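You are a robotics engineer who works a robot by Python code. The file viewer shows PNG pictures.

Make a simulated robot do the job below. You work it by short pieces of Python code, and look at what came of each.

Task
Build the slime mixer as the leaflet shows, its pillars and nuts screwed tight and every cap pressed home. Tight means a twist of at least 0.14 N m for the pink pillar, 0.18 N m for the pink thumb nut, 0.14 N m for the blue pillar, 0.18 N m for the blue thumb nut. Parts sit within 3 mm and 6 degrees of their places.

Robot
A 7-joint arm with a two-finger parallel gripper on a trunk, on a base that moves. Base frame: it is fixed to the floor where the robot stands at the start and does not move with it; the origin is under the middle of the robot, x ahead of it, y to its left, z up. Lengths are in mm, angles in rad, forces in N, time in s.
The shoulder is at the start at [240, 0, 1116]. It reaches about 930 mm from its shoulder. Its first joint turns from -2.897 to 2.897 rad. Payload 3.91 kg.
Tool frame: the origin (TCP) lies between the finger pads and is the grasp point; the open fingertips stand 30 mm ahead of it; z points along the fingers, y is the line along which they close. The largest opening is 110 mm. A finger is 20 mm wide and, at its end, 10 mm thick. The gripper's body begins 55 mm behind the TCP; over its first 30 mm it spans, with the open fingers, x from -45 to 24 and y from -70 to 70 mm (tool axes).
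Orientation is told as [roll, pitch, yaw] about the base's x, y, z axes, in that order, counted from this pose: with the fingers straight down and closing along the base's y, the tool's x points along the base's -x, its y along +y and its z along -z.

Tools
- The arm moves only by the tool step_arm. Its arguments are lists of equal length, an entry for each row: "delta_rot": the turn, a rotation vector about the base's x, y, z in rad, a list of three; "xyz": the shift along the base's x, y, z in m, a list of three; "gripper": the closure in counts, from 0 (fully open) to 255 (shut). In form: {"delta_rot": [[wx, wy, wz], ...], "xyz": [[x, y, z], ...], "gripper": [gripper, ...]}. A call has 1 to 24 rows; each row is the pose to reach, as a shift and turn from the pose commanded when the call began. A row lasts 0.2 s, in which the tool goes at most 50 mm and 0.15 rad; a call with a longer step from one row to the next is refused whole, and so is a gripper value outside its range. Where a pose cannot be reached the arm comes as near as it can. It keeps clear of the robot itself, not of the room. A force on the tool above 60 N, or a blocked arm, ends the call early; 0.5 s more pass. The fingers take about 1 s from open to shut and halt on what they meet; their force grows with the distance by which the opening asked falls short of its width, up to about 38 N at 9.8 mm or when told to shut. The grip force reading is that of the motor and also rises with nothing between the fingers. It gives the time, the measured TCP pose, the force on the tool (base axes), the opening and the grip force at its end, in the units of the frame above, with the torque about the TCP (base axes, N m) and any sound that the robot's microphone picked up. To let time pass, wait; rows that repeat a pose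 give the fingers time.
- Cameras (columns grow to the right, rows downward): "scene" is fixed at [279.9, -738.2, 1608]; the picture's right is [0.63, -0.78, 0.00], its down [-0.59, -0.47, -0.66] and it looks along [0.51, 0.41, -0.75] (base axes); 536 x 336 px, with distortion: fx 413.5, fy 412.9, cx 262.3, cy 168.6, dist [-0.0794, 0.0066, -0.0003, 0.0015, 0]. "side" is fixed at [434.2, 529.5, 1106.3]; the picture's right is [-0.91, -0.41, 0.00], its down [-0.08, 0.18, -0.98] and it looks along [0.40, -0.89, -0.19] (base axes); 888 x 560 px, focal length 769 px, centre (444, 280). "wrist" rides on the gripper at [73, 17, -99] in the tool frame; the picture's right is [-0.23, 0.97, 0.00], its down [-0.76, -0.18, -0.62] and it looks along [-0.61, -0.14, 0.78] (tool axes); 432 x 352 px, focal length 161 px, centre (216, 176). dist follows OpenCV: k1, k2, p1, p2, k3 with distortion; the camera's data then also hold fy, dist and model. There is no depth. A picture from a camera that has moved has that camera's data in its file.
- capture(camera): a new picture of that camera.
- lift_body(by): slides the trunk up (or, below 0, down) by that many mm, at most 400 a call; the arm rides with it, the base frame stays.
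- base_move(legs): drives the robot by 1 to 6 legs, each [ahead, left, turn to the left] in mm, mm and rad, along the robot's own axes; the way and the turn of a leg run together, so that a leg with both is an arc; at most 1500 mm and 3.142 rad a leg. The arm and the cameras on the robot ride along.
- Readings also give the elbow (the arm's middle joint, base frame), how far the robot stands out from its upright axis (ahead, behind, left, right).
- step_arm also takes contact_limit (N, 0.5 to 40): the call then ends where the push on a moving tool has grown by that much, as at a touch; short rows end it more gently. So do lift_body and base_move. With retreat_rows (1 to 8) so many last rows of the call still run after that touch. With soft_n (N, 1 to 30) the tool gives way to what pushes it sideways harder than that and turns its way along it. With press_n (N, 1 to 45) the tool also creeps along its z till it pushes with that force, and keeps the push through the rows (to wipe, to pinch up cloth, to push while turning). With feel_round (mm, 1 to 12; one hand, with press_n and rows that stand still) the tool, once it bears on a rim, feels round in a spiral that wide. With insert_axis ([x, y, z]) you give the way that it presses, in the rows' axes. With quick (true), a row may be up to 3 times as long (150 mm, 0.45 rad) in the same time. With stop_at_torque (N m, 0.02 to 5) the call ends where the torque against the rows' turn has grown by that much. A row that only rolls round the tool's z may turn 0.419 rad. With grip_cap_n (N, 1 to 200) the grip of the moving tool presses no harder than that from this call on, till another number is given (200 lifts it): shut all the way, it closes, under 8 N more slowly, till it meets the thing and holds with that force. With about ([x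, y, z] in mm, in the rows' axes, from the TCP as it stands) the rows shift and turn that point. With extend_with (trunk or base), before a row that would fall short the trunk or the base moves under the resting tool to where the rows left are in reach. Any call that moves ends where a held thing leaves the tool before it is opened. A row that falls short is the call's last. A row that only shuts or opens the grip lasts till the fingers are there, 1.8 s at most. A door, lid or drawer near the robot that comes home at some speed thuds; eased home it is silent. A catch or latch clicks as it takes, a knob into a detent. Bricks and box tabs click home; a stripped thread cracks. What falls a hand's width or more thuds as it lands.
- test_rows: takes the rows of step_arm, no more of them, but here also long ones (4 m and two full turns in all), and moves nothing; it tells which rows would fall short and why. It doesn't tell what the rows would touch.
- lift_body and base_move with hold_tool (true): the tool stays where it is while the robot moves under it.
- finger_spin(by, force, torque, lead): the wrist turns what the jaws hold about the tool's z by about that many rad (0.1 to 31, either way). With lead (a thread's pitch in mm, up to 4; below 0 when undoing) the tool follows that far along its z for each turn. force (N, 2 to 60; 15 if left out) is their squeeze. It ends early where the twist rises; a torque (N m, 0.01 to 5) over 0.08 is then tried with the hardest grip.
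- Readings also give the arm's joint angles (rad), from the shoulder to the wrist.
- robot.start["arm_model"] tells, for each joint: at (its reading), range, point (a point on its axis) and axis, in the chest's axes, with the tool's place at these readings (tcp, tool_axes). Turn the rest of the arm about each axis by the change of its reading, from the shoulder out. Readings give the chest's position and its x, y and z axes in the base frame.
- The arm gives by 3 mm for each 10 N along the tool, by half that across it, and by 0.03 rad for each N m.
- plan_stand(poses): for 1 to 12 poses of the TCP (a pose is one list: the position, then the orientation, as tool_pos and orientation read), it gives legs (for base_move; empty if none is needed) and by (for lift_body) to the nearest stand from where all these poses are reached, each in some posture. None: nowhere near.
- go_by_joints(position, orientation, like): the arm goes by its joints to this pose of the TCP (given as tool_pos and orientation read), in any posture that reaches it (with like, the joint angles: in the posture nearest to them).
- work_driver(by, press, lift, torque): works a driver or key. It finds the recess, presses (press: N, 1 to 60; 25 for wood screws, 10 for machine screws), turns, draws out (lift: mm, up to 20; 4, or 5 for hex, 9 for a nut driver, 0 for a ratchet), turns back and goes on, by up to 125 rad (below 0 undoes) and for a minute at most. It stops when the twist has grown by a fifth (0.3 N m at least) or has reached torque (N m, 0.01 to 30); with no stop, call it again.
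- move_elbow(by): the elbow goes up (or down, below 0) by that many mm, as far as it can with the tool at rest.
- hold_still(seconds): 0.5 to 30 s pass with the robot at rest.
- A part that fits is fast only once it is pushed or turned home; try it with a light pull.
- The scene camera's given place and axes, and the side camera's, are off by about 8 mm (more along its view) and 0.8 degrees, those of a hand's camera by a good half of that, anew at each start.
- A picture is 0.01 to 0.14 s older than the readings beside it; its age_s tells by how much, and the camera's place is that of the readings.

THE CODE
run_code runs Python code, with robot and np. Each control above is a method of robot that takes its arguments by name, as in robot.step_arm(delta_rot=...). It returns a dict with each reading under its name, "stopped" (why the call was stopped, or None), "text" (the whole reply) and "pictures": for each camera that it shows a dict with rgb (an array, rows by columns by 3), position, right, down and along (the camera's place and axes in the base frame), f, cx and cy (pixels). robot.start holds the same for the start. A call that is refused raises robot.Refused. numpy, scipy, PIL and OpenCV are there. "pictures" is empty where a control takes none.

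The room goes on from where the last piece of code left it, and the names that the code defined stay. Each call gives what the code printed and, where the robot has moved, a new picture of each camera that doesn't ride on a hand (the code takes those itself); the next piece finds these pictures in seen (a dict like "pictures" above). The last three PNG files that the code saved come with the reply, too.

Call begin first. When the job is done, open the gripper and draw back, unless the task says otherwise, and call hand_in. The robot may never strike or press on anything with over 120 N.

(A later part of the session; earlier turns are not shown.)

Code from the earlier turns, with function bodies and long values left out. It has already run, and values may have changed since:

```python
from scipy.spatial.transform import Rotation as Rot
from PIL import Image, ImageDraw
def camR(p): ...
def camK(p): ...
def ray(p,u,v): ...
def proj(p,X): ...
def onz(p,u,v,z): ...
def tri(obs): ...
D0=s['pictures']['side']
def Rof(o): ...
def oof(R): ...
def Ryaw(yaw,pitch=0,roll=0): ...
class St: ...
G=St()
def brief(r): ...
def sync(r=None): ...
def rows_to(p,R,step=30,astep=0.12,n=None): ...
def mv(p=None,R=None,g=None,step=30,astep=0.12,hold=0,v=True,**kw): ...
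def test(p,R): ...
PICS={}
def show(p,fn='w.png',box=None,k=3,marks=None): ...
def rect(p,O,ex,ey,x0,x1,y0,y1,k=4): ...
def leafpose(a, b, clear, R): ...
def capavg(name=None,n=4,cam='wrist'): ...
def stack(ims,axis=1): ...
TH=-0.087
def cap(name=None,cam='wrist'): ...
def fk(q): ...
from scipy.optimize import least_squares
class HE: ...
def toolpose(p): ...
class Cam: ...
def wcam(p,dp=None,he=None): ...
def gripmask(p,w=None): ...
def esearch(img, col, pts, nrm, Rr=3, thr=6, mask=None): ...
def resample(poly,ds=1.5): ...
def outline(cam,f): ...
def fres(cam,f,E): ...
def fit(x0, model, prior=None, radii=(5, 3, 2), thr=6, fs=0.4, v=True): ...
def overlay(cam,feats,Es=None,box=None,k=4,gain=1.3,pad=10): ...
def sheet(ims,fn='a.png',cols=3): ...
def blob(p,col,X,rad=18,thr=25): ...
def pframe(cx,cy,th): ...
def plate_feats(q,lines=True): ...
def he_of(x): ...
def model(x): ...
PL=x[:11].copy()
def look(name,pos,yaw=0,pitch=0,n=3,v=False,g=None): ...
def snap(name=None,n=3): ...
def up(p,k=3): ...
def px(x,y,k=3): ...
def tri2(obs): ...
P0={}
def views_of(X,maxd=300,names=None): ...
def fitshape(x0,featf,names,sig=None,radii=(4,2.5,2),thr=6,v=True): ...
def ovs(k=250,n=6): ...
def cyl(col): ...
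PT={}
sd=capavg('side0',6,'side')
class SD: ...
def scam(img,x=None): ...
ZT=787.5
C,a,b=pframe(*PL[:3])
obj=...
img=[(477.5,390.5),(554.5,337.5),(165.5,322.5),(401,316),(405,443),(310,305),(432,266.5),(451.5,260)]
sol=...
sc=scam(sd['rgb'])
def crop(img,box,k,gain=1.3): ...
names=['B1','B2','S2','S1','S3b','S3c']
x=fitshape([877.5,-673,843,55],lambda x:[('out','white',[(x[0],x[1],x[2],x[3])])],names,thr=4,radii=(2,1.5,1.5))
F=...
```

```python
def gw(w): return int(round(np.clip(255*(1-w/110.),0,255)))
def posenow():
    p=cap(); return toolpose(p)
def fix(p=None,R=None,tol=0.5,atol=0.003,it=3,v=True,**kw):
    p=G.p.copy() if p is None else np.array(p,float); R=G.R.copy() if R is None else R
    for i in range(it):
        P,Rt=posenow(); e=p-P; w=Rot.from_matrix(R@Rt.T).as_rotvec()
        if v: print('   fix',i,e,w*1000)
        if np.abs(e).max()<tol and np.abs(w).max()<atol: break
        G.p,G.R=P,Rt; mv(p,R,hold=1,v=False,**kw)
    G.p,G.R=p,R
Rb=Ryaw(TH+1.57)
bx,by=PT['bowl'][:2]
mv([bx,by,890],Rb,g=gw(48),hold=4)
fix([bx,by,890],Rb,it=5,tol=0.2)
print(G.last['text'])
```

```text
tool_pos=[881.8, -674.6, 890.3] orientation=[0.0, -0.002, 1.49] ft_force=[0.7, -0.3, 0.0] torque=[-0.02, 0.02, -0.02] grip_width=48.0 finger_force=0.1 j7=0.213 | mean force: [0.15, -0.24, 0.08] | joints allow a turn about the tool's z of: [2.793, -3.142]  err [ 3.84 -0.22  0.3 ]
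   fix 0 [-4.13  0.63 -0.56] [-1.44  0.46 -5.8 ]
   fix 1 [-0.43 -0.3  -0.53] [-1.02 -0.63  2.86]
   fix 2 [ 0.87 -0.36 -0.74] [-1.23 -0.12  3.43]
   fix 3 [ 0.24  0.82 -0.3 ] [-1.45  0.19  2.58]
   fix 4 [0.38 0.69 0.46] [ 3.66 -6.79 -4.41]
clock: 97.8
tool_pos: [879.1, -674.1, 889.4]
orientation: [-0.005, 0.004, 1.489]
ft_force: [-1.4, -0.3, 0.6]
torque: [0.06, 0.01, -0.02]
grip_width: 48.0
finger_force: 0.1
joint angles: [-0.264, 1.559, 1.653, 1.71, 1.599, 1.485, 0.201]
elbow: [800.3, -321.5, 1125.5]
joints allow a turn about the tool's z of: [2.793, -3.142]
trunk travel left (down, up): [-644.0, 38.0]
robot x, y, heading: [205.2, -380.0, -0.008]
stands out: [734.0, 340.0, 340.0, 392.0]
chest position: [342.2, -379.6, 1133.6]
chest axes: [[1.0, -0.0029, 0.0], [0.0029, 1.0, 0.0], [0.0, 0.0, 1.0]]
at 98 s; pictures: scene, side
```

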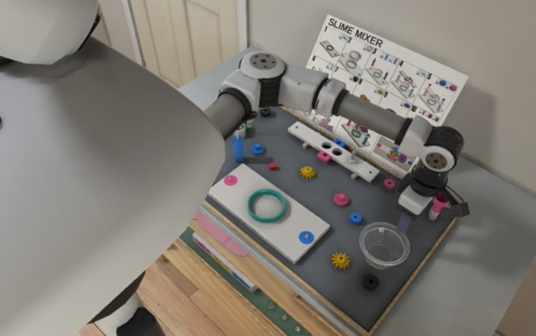

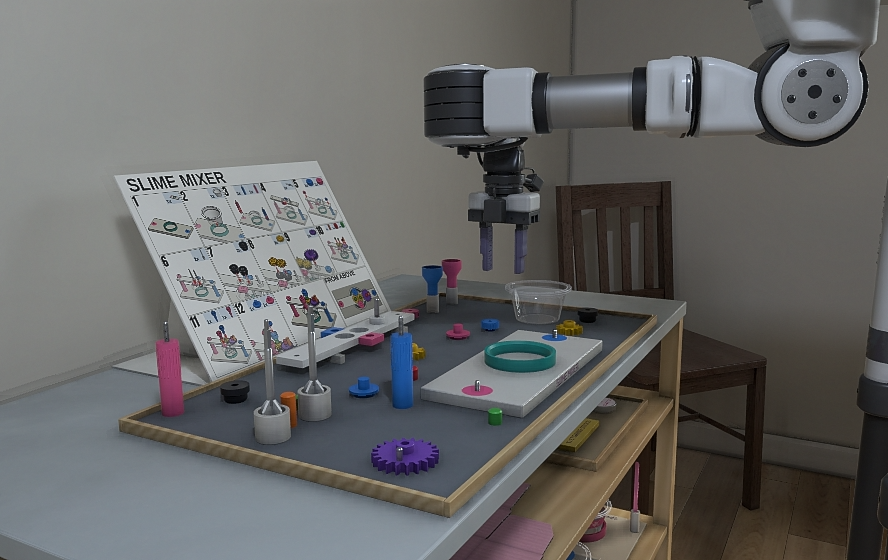

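```python
p=snap('B3'); sd=capavg('side1',3,'side'); 
up(p).save('a.png'); crop(sd['rgb'],(400,200,660,365),5).save('b.png')
crop(cap(None,'scene')['rgb'],(300,170,480,320),6).save('c.png')
```

```text
at 98 s; pictures: a.png, b.png, c.png
```

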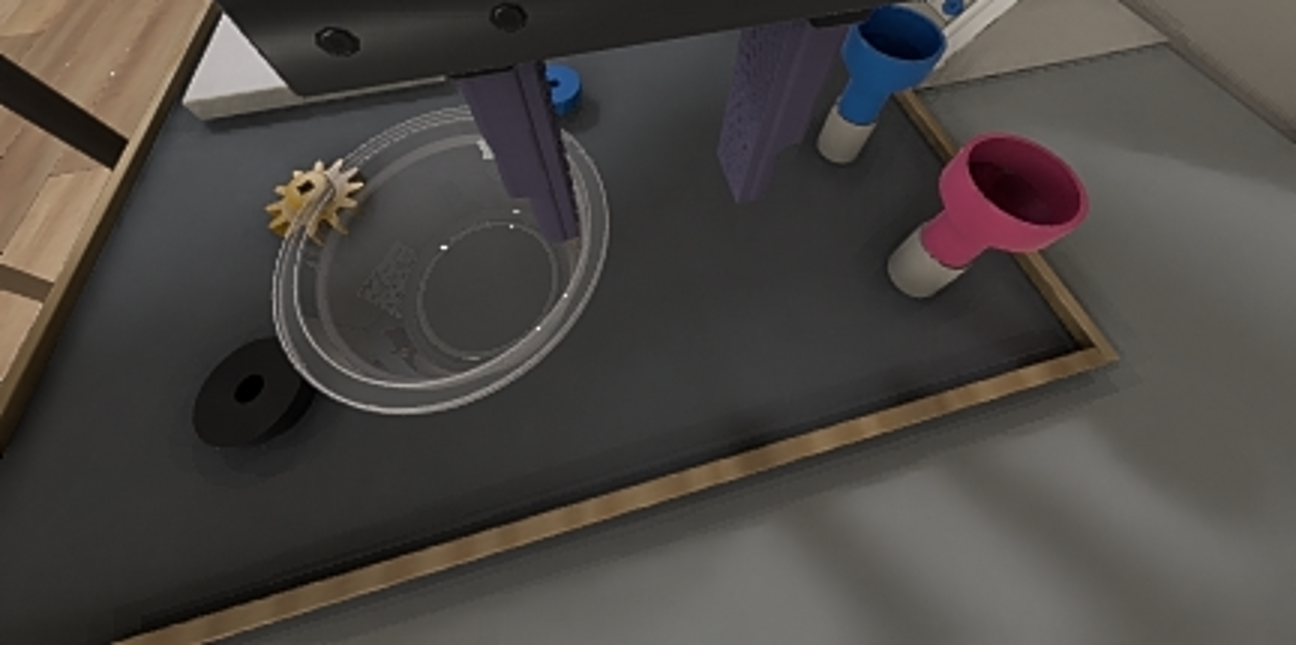

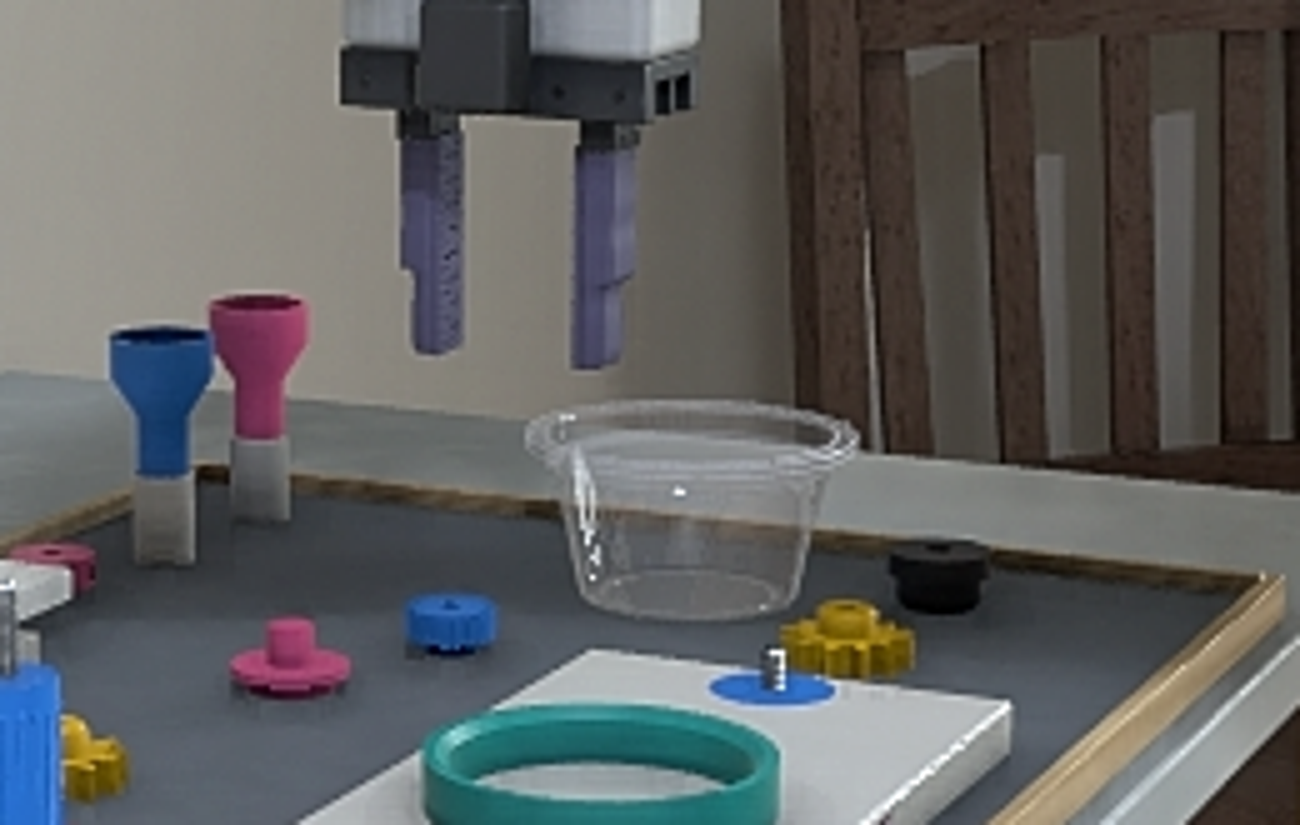

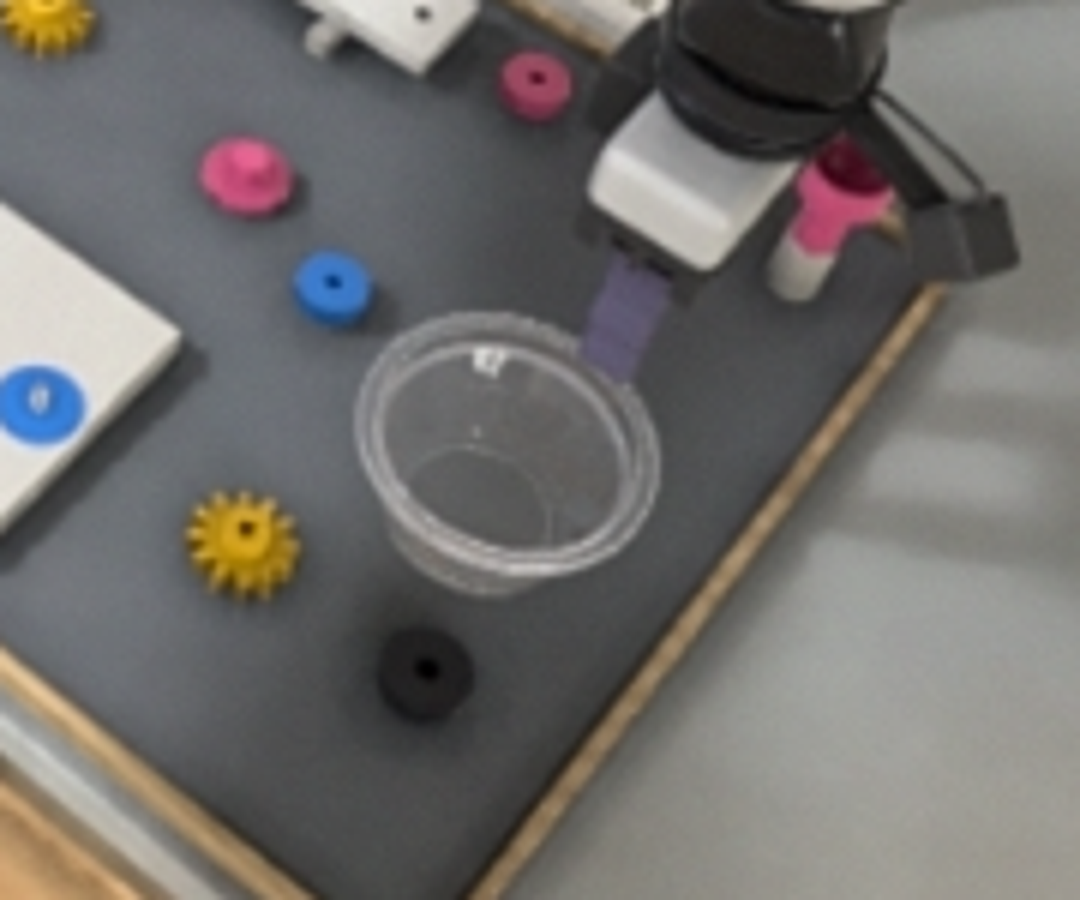

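```python
c=wcam(PICS['B3']); X=c.onz(px(440,255),842); print(X)
look('B4',[X[0],X[1],910],1.57)
def bowlF(x): return [('out','white',[(x[0],x[1],842.2,54.6)])]
best=None
for dx in(-3,0,3):
    for dy in (-3,0,3):
        x=fitshape([X[0]+dx,X[1]+dy],bowlF,['B3','B4'],thr=4,radii=(2.5,1.5),v=False)
        n=sum((np.abs(fres(c,F[0],E[0]))<.5).sum() for (c,m,F),E in zip(fit.m,fit.Es))
        if best is None or n>best[0]: best=(n,x)
x=fitshape(best[1],bowlF,['B3','B4'],thr=4,radii=(1.5,)); print(x); bx,by=x
sheet(ovs(600),'a.png')
```

```text
[ 808.73 -665.63  842.  ]
n 104 med|e| 0.57 inl 0.60
[ 810.36 -662.18]
at 99 s; pictures: scene, side, a.png
```

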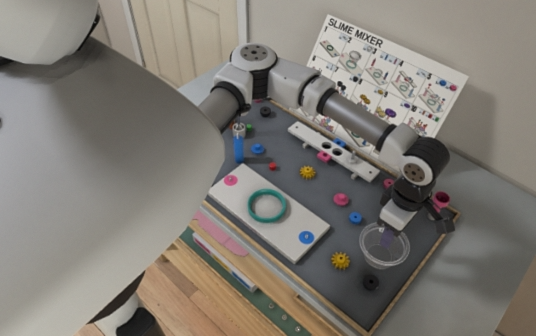

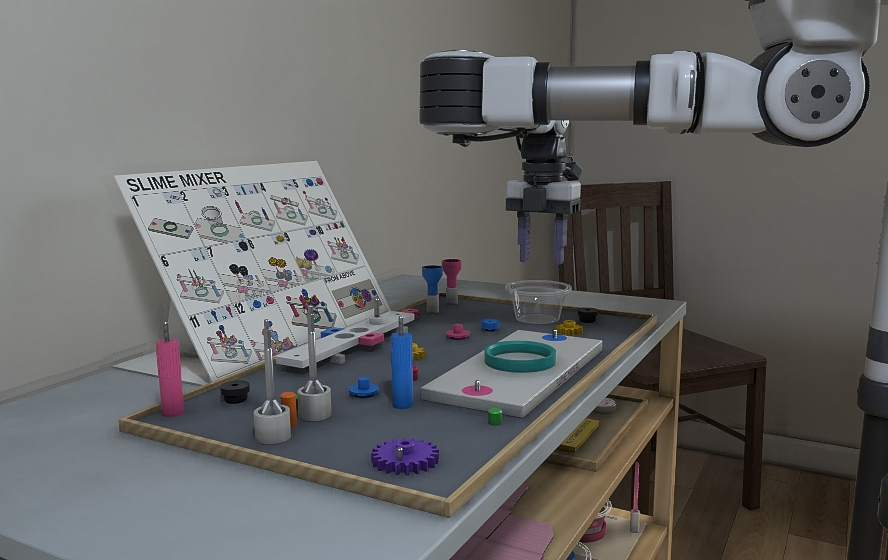

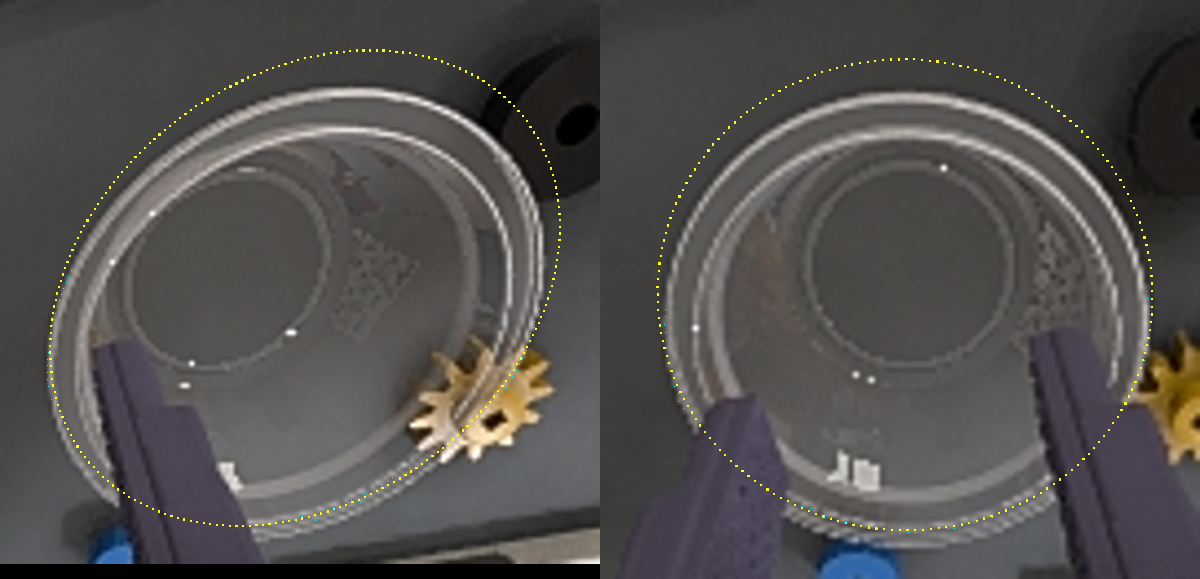

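```python
x=fitshape([810.4,-656.5],bowlF,['B3','B4'],thr=4,radii=(2.5,1.5)); print(x); bx,by=x
ims=ovs(500)
mv([bx,by,880],Rb,hold=1); fix(it=1)
p=snap('B5'); x=fitshape([bx,by],bowlF,['B5'],thr=4,radii=(2.5,1.5)); print(x); sheet(ims+ovs(500),'a.png')
```

```text
n 332 med|e| 0.32 inl 0.93
[ 812.1  -656.76]
tool_pos=[813.0, -657.0, 880.0] orientation=[-0.004, 0.006, 1.49] ft_force=[-0.5, 0.0, 0.4] torque=[-0.02, -0.02, -0.02] grip_width=48.0 finger_force=0.2 j7=0.031 | joints allow a turn about the tool's z of: [2.967, -2.967]  err [ 0.9  -0.24  0.  ]
   fix 0 [-1.2   0.81  0.33] [ 5.1   4.28 -6.53]
n 172 med|e| 0.14 inl 0.90
[ 811.66 -657.42]
at 100 s; pictures: scene, side, a.png
```

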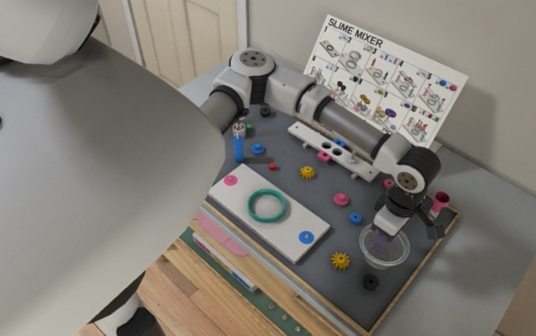

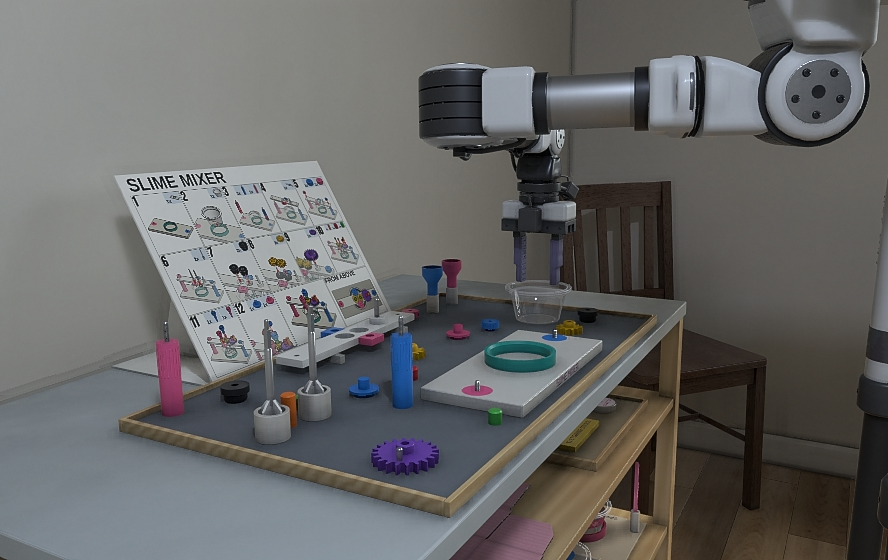

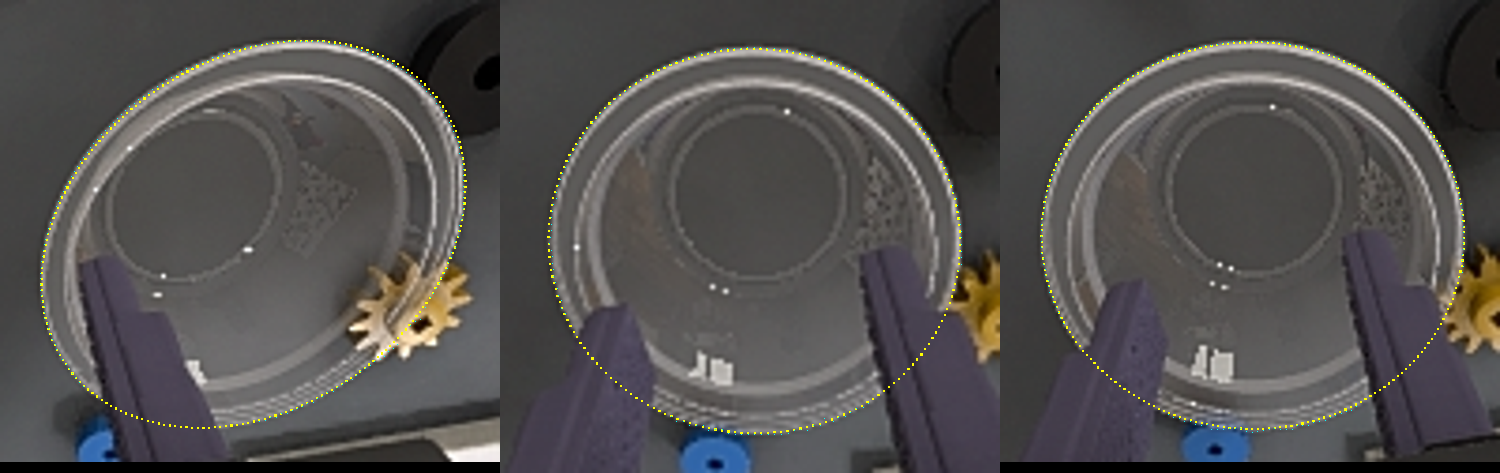

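```python
mv([811.8,-657,855.5],Rb,step=10,hold=1,contact_limit=4)
def grip(w,n=3,v=True,**kw):
    G.g=gw(w); r=robot.step_arm(delta_rot=[[0,0,0]]*n,xyz=[[0,0,0]]*n,gripper=[G.g]*n,**kw); G.last=r
    if r['stopped']: sync(r)
    if v: print(brief(r))
    return r
for w in (56,60,64):
    r=grip(w)
    if r['finger_force']>5: break
up(snap('B6')).save('a.png')
```

```text
tool_pos=[809.6, -655.5, 856.1] orientation=[0.003, -0.001, 1.479] ft_force=[0.3, 0.0, 0.4] torque=[0.0, -0.01, -0.01] grip_width=48.0 finger_force=0.1 j7=0.037 | joints allow a turn about the tool's z of: [2.967, -3.142]  err [-2.2  1.5  0.6]
tool_pos=[809.6, -655.5, 856.1] orientation=[0.003, -0.001, 1.479] ft_force=[0.3, 0.1, -0.1] torque=[-0.02, 0.04, 0.0] grip_width=55.8 finger_force=0.0 j7=0.037 | mean force: [0.06, -0.17, 0.16] | joints allow a turn about the tool's z of: [2.967, -2.967]
tool_pos=[809.6, -655.5, 856.1] orientation=[0.003, -0.001, 1.479] ft_force=[-0.2, 0.8, -0.3] torque=[-0.01, 0.04, 0.0] grip_width=58.4 finger_force=0.0 j7=0.037 | mean force: [0.29, 0.03, 0.08] | joints allow a turn about the tool's z of: [2.967, -2.967]
tool_pos=[809.6, -655.5, 856.0] orientation=[0.003, -0.001, 1.479] ft_force=[0.2, -0.1, -0.6] torque=[0.0, -0.01, -0.02] grip_width=59.9 finger_force=0.1 j7=0.037 | mean force: [-0.07, -0.03, -0.17] | joints allow a turn about the tool's z of: [2.967, -2.967]
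at 106 s; pictures: scene, side, a.png
```

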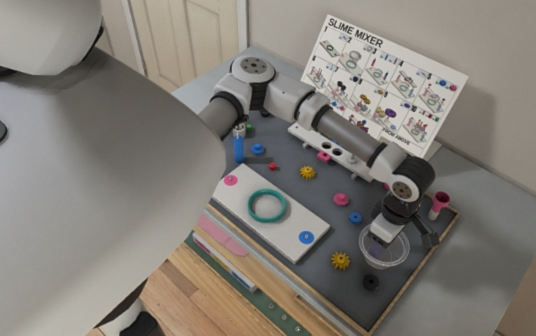

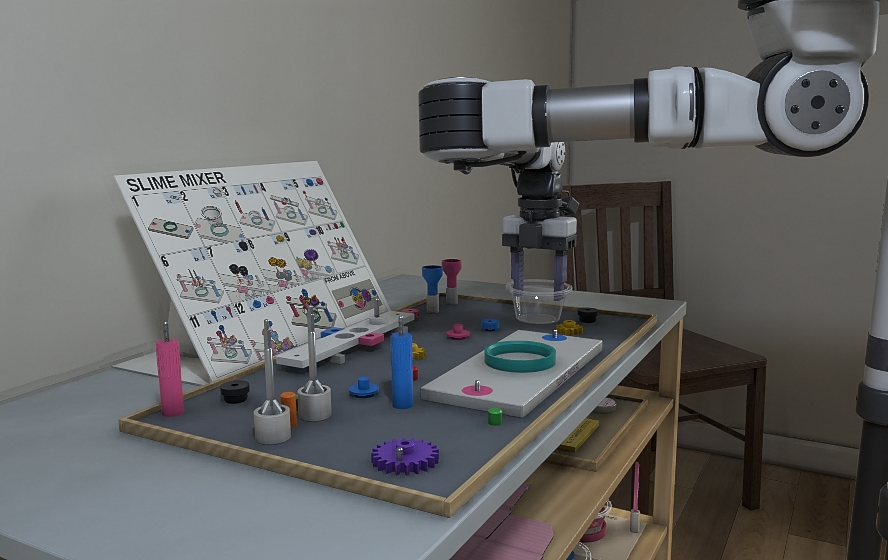

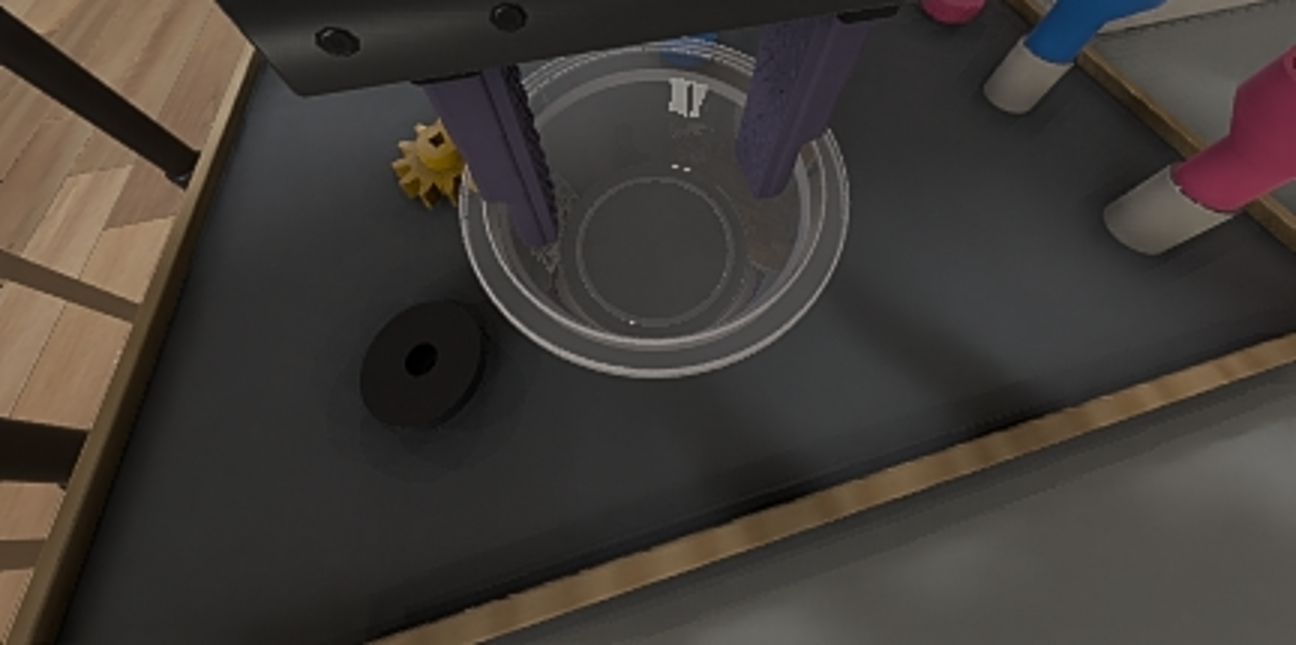

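```python
mv(G.p+[0,0,12],step=5,hold=2)
p=snap('B7'); d=np.abs(p['rgb'].astype(int)-PICS['B6']['rgb']).astype(np.uint8)
sheet([up(PICS['B6'],2),up(p,2)],'a.png',1)
crop(capavg(None,2,'side')['rgb'],(470,230,620,345),6).save('b.png')
```

```text
tool_pos=[810.2, -657.5, 867.4] orientation=[0.001, -0.001, 1.479] ft_force=[0.0, 0.2, -0.8] torque=[-0.03, -0.01, 0.01] grip_width=60.0 finger_force=0.0 j7=0.038 | mean force: [0.27, 0.12, -0.12] | joints allow a turn about the tool's z of: [2.967, -2.967]  err [-1.6 -0.5 -0.1]
at 107 s; pictures: scene, side, a.png, b.png
```

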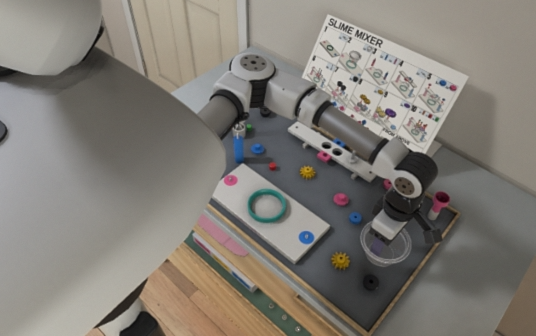

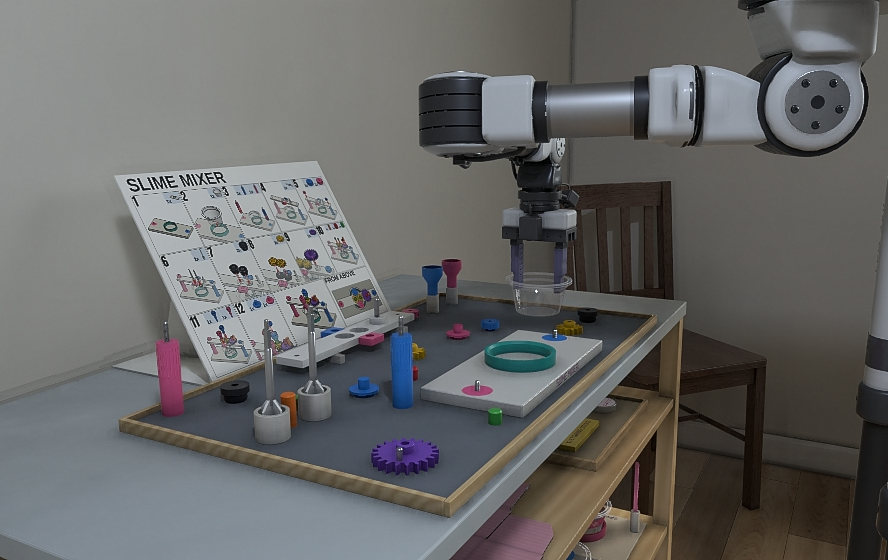

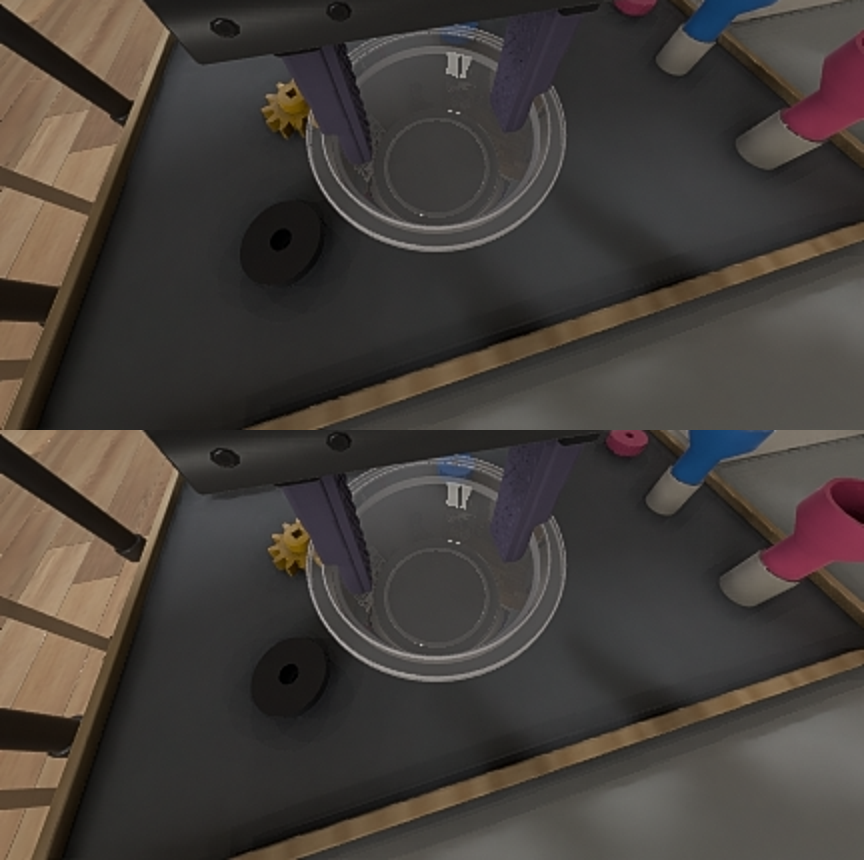

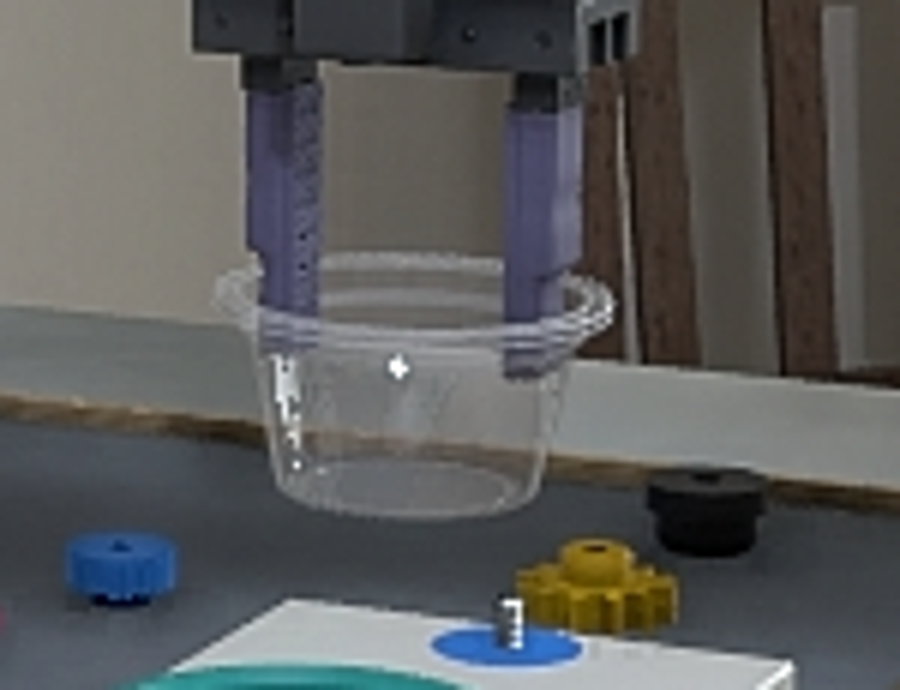

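```python
mv(G.p+[0,0,35],step=12,v=False)
mv([PL[0],PL[1],902],Ryaw(TH+0.0),step=20,astep=0.1,hold=1); fix(it=1)
def tcam(p): return Cam(HE.t,HE.R,HE.f,img=p['rgb'])
def inhand(p,x0,featf,sig=None,mask=True,**kw):
    c=tcam(p); x0=np.array(x0,float); sig=np.array(sig if sig is not None else [5]*len(x0),float)
    return fit(x0,lambda x:[(c,p['mask'] if mask else None,featf(x))],lambda x:(x-x0)/sig,**kw)
def platefit(p,sel=None,**kw):
    def F(x):
        f=plate_feats(np.r_[x[:4],PL[4:]]); return [f[i] for i in sel] if sel else f
    c=wcam(p); x0=PL[:4].copy()
    return fit(x0,lambda x:[(c,p['mask'],F(x))],lambda x:(x-x0)/[3,3,.02,.7],**kw)
p=snap('B8')
h=inhand(p,[0,0,13.5],lambda x:[('out','white',[(x[0],x[1],x[2],54.6)])],thr=4,radii=(2,1.5)); print(h); ims=ovs(600)
q=platefit(p,[0,1,4,5,6,7],radii=(3,2)); print(q,q[2],q-PL[:4]); ims+=ovs(900)
sheet(ims,'a.png')
```

```text
tool_pos=[744.5, -377.9, 901.0] orientation=[0.001, -0.004, -0.091] ft_force=[0.1, -0.1, 0.6] torque=[0.01, -0.02, 0.0] grip_width=60.0 finger_force=0.0 j7=1.998 | joints allow a turn about the tool's z of: [0.873, -4.887]  err [-2.83  1.35 -1.  ]
   fix 0 [ 3.1  -1.66  1.56] [1.86 4.65 4.7 ]
n 139 med|e| 0.18 inl 0.94
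[ 0.82  0.02 13.04]
n 220 med|e| 0.12 inl 1.00
[ 746.55 -379.28   -0.07  801.95] -0.0732176034375363 [-0.78 -0.02 -0.   -0.85]
at 112 s; pictures: scene, side, a.png
```

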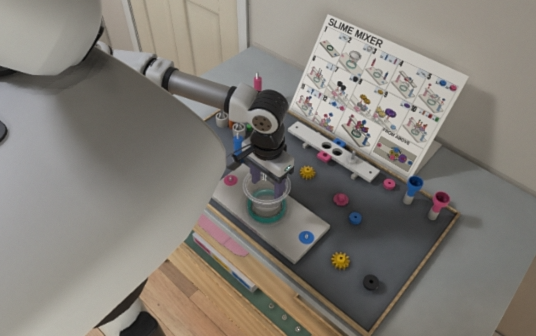

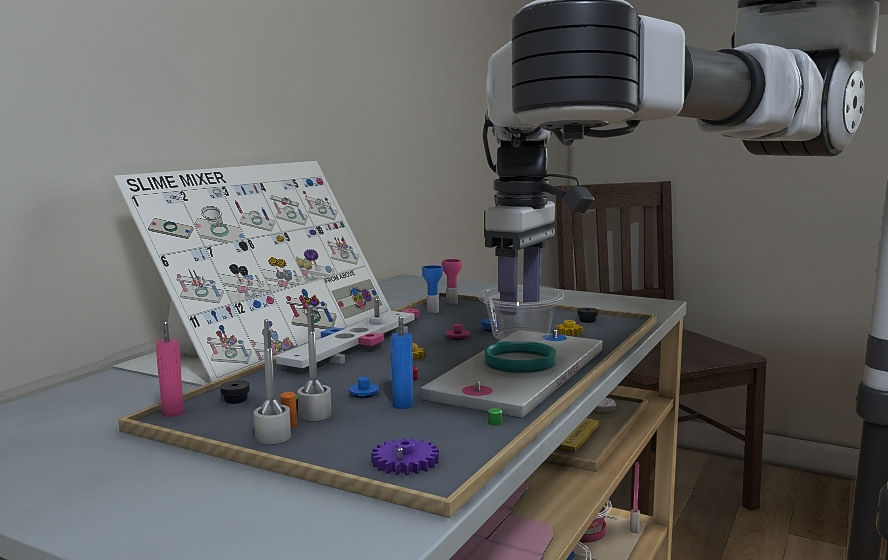

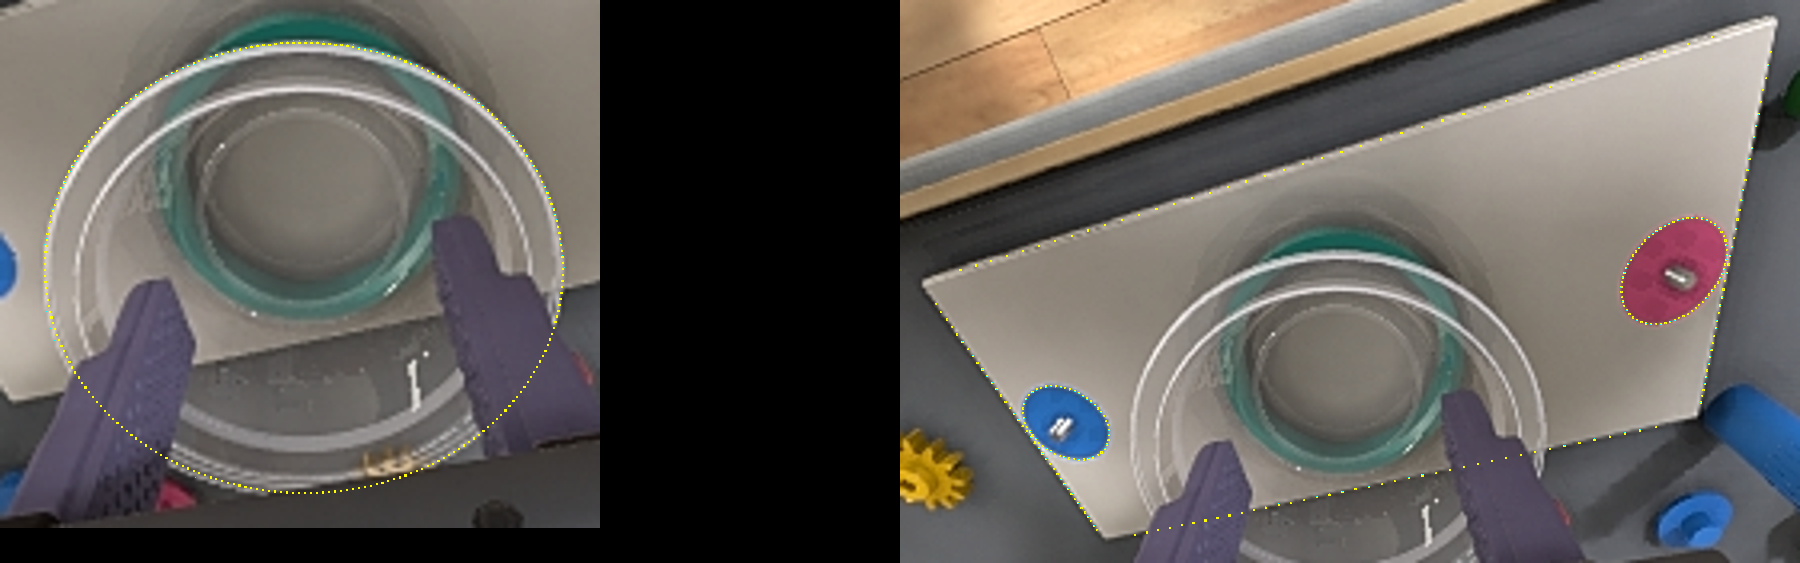

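```python
tx,ty=PL[0]+0.6,PL[1]
mv([tx,ty,881],step=8,hold=1,v=False); fix(it=2)
r=mv([tx,ty,868],step=1.0,contact_limit=2.5)
p=snap('B9'); h=inhand(p,[0,0,13.5],lambda x:[('out','white',[(x[0],x[1],x[2],54.6)])],thr=4,radii=(2,1.5)); print(h)
sheet([up(p,2.5),crop(capavg(None,2,'side')['rgb'],(450,260,600,390),5)],'a.png')
```

```text
fix 0 [-2.39  0.04 -2.46] [-5.2  -0.79  4.52]
   fix 1 [ 0.06 -0.04  1.07] [ 6.59 -2.84 -4.3 ]
tool_pos=[747.9, -378.5, 871.8] orientation=[0.001, -0.003, -0.082] ft_force=[0.2, -0.4, 0.4] torque=[0.0, 0.0, 0.01] grip_width=60.0 finger_force=0.1 j7=1.983 STOP:stopped in row 13: the force on the tool changed by as much as was asked; the commanded pose now lies on the row's line, as far along as the tool got | joints allow a turn about the tool's z of: [1.047, -5.061] | stopped in row 13: the force on the tool changed by as much as was asked; the commanded pose now lies on the row's line, as far along as the tool got  err [0. 0. 0.]
n 141 med|e| 0.18 inl 0.93
[ 0.79 -0.03 12.89]
at 118 s; pictures: scene, side
```

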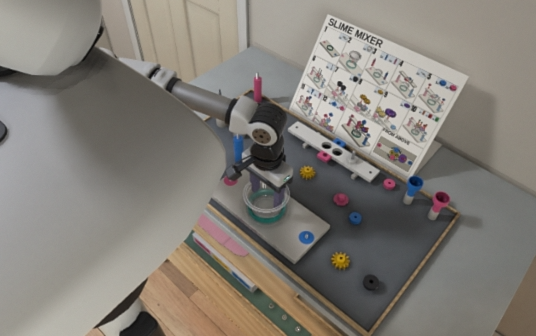

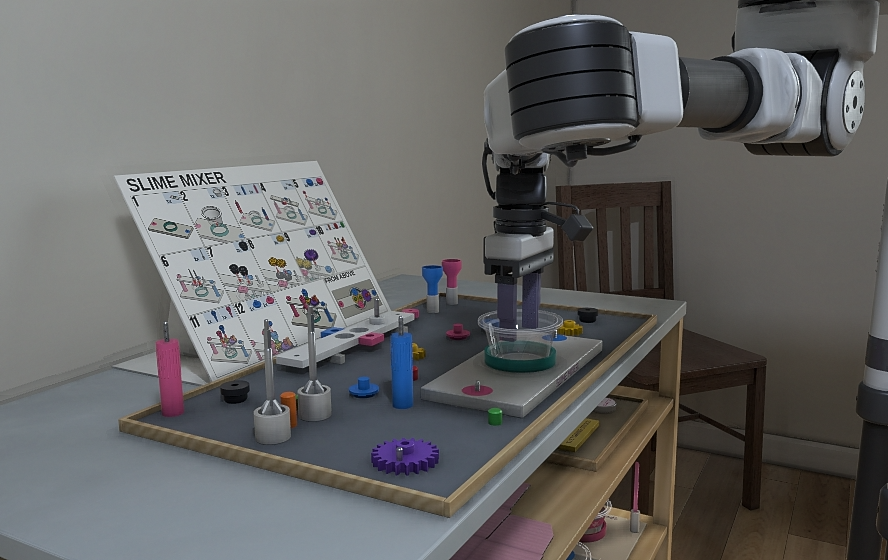

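```python
def brief(r):
    ks=[('tool_pos','p'),('orientation','o'),('ft_force','F'),('torque','T'),('grip_width','w'),('finger_force','gf')]
    known={k for k,_ in ks}|{'clock','joint angles','elbow','trunk travel left (down, up)','robot x, y, heading','stands out','chest position','chest axes',"joints allow a turn about the tool's z of"}
    extra=[l[:260].split('; the commanded pose now')[0] for l in r['text'].split('\n') if l.split(':')[0] not in known]
    return ' '.join(f"{n}={r.get(k)}" for k,n in ks)+f" j7={r['joint angles'][6]}"+(' | '+' | '.join(extra) if extra else '')
grip(46)
mv(G.p+[0,0,30],step=10,v=False)
look('B10',[PL[0]+20,PL[1],945],0,g=0)
look('B11',[PL[0],PL[1],945],1.57)
x=fitshape([PL[0],PL[1],857.6],lambda x:[('out','white',[(x[0],x[1],x[2],54.6)])],['B10','B11'],thr=4,radii=(2,1.5)); print(x,x[:2]-PL[:2])
sheet(ovs(500)+[crop(capavg(None,2,'side')['rgb'],(460,290,580,385),5)],'a.png')
```

```text
p=[746.8, -378.1, 871.9] o=[0.001, -0.003, -0.094] F=[-0.4, -0.9, 0.2] T=[0.0, 0.02, -0.01] w=46.1 gf=0.1 j7=1.988 | mean force: [0.22, -0.18, 0.06]
n 330 med|e| 0.21 inl 0.96
[ 748.57 -380.19  858.35] [ 1.24 -0.94]
at 125 s; pictures: scene, side, a.png
```

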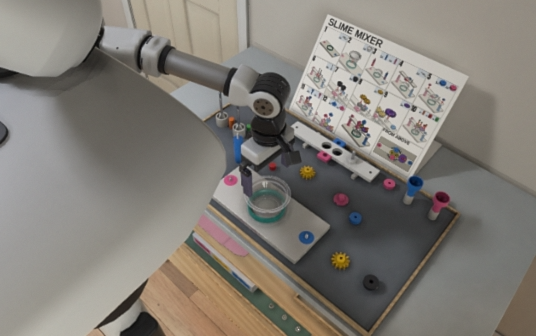

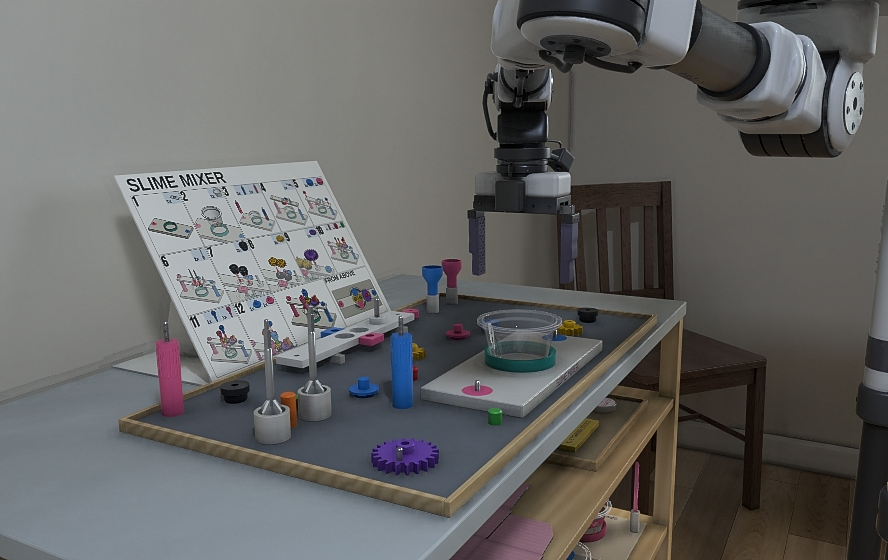

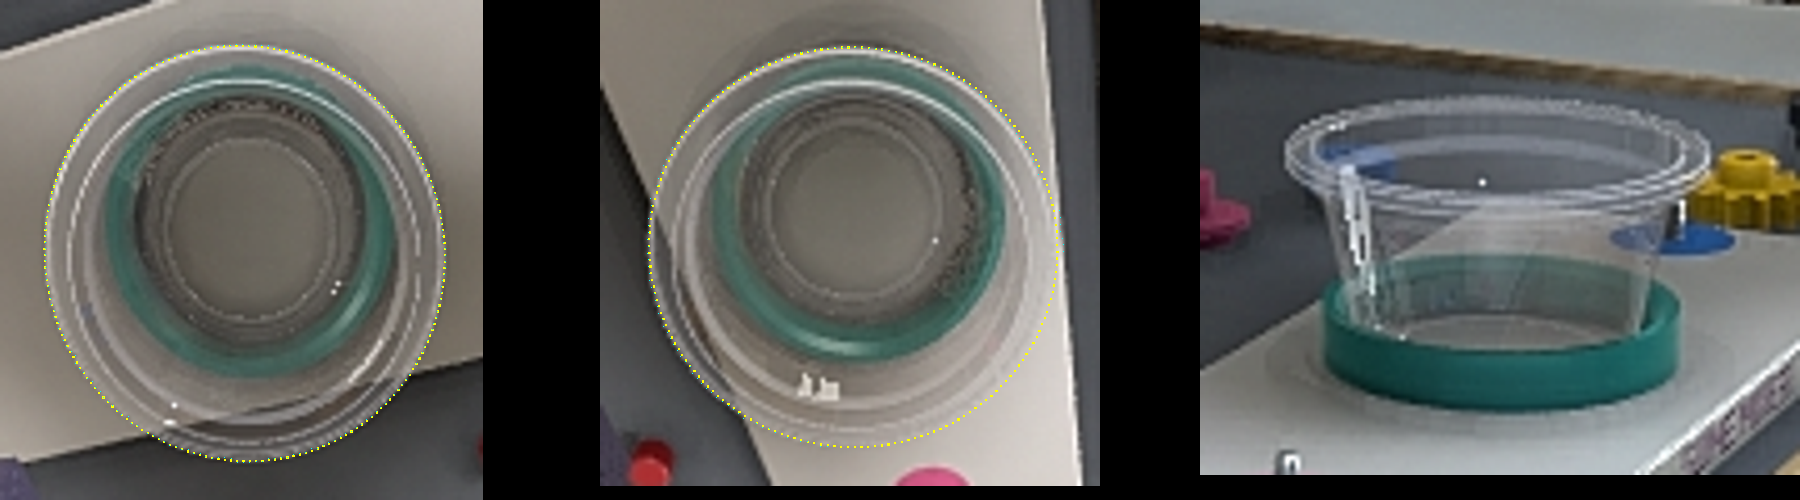

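```python
def localize(p,feats=None,v=True,radii=(2.5,1.5),sig=(.5,.5,.5,.001,.001,.001)):
    p['pose']=toolpose(p)
    F=feats or [plate_feats(PL)[i] for i in (0,1,4,5,6,7)]
    d=fit(np.zeros(6),lambda x:[(wcam(p,x),p['mask'],F)],lambda x:x/np.array(sig),radii=radii,v=v)
    P,Rt=p['pose']; p['pose']=(P+d[:3],Rot.from_rotvec(d[3:]).as_matrix()@Rt)
    if v: print('  loc',d*[1,1,1,1e3,1e3,1e3])
    return p['pose']
for k in ('B10','B11'):
    localize(PICS[k])
    x=fitshape([PL[0],PL[1],857.6],lambda x:[('out','white',[(x[0],x[1],x[2],54.6)])],[k],thr=4,radii=(2,1.5)); print(x,x[:2]-PL[:2])
x=fitshape([PL[0],PL[1],857.6],lambda x:[('out','white',[(x[0],x[1],x[2],54.6)])],['B10','B11'],thr=4,radii=(2,1.5)); print(x,x[:2]-PL[:2])
# stud heights from the side view
sd=capavg(None,3,'side'); sc=scam(sd['rgb']); C,a,b=pframe(*PL[:3])
SP=(C+b*125.8)[:2]; SB=(C-b*125.8)[:2]; print(SP,SB)
ims=[]
for xy,z0,z1,r in ((SP,802.8,814.8,3),(SB,802.8,814.8,3),(PT['bpil'][:2],872.5,892.5,3),(PT['ppil'][:2],872.5,892.5,3)):
    ims.append(overlay(sc,[('out','white',[(*xy,z0,r),(*xy,z1,r)])],k=400,pad=6))
sheet(ims,'a.png',4)
```

```text
n 260 med|e| 0.10 inl 1.00
  loc [ 0.83 -0.14  0.24 -0.46 -0.61  0.34]
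n 201 med|e| 0.10 inl 1.00
[ 749.29 -380.36  858.27] [ 1.96 -1.11]
n 178 med|e| 0.10 inl 0.99
  loc [-0.23 -0.18  0.71  0.24  0.02 -0.75]
n 123 med|e| 0.11 inl 0.98
[ 748.97 -380.44  858.84] [ 1.65 -1.18]
n 325 med|e| 0.12 inl 0.99
[ 749.22 -380.39  858.31] [ 1.89 -1.14]
[ 756.39 -253.78] [ 738.27 -504.73]
at 125 s; pictures: a.png
```

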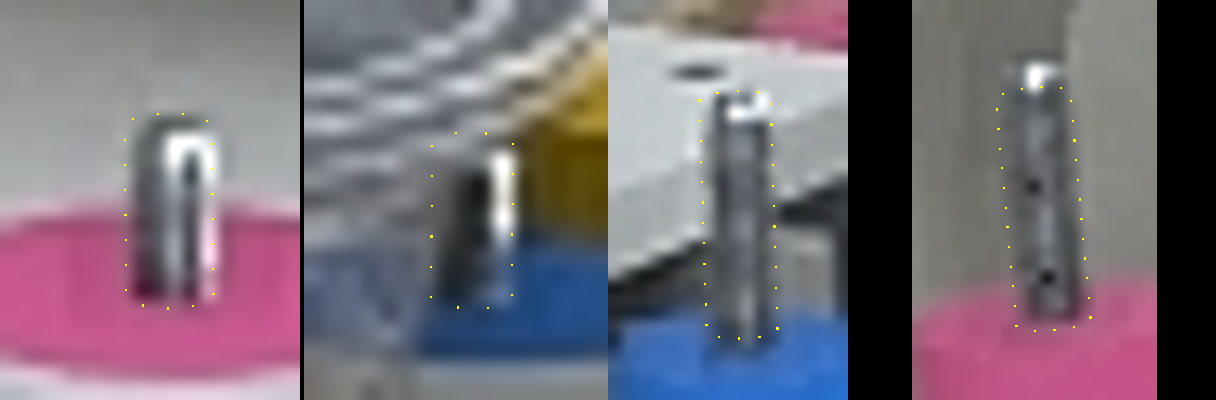

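```python
def tiltcam(c,X,w):
    # view of a thing tilted by w about X == camera turned the other way
    R=Rot.from_rotvec(w).as_matrix(); return Cam(X+R.T@(c.o-X),c.R@R,c.f,c.c,c.img)
cams=[(wcam(PICS[k]),PICS[k]['mask']) for k in ('B10','B11')]
x=fit([749.2,-380.4,858.3,0,0],lambda x:[(tiltcam(c,x[:3],[x[3],x[4],0]),m,[('out','white',[(x[0],x[1],x[2],54.6)])]) for c,m in cams],thr=4,radii=(2,1.5)); print(x,x[3:]*1000,fit.sd)
ims=[]
for c,m in cams:
    ims.append(overlay(c,[('out','white',[(x[0],x[1],804.8,29)]),('out','white',[(x[0],x[1],804.8,35)]),('out','white',[(PL[0],PL[1],802.8,40)])],k=700))
sheet(ims,'a.png')
```

```text
n 324 med|e| 0.11 inl 0.99
[ 749.18 -380.43  858.1     0.01   -0.01] [ 5.55 -9.54] [0.07 0.07 0.29 0.01 0.01]
at 125 s; pictures: a.png
```

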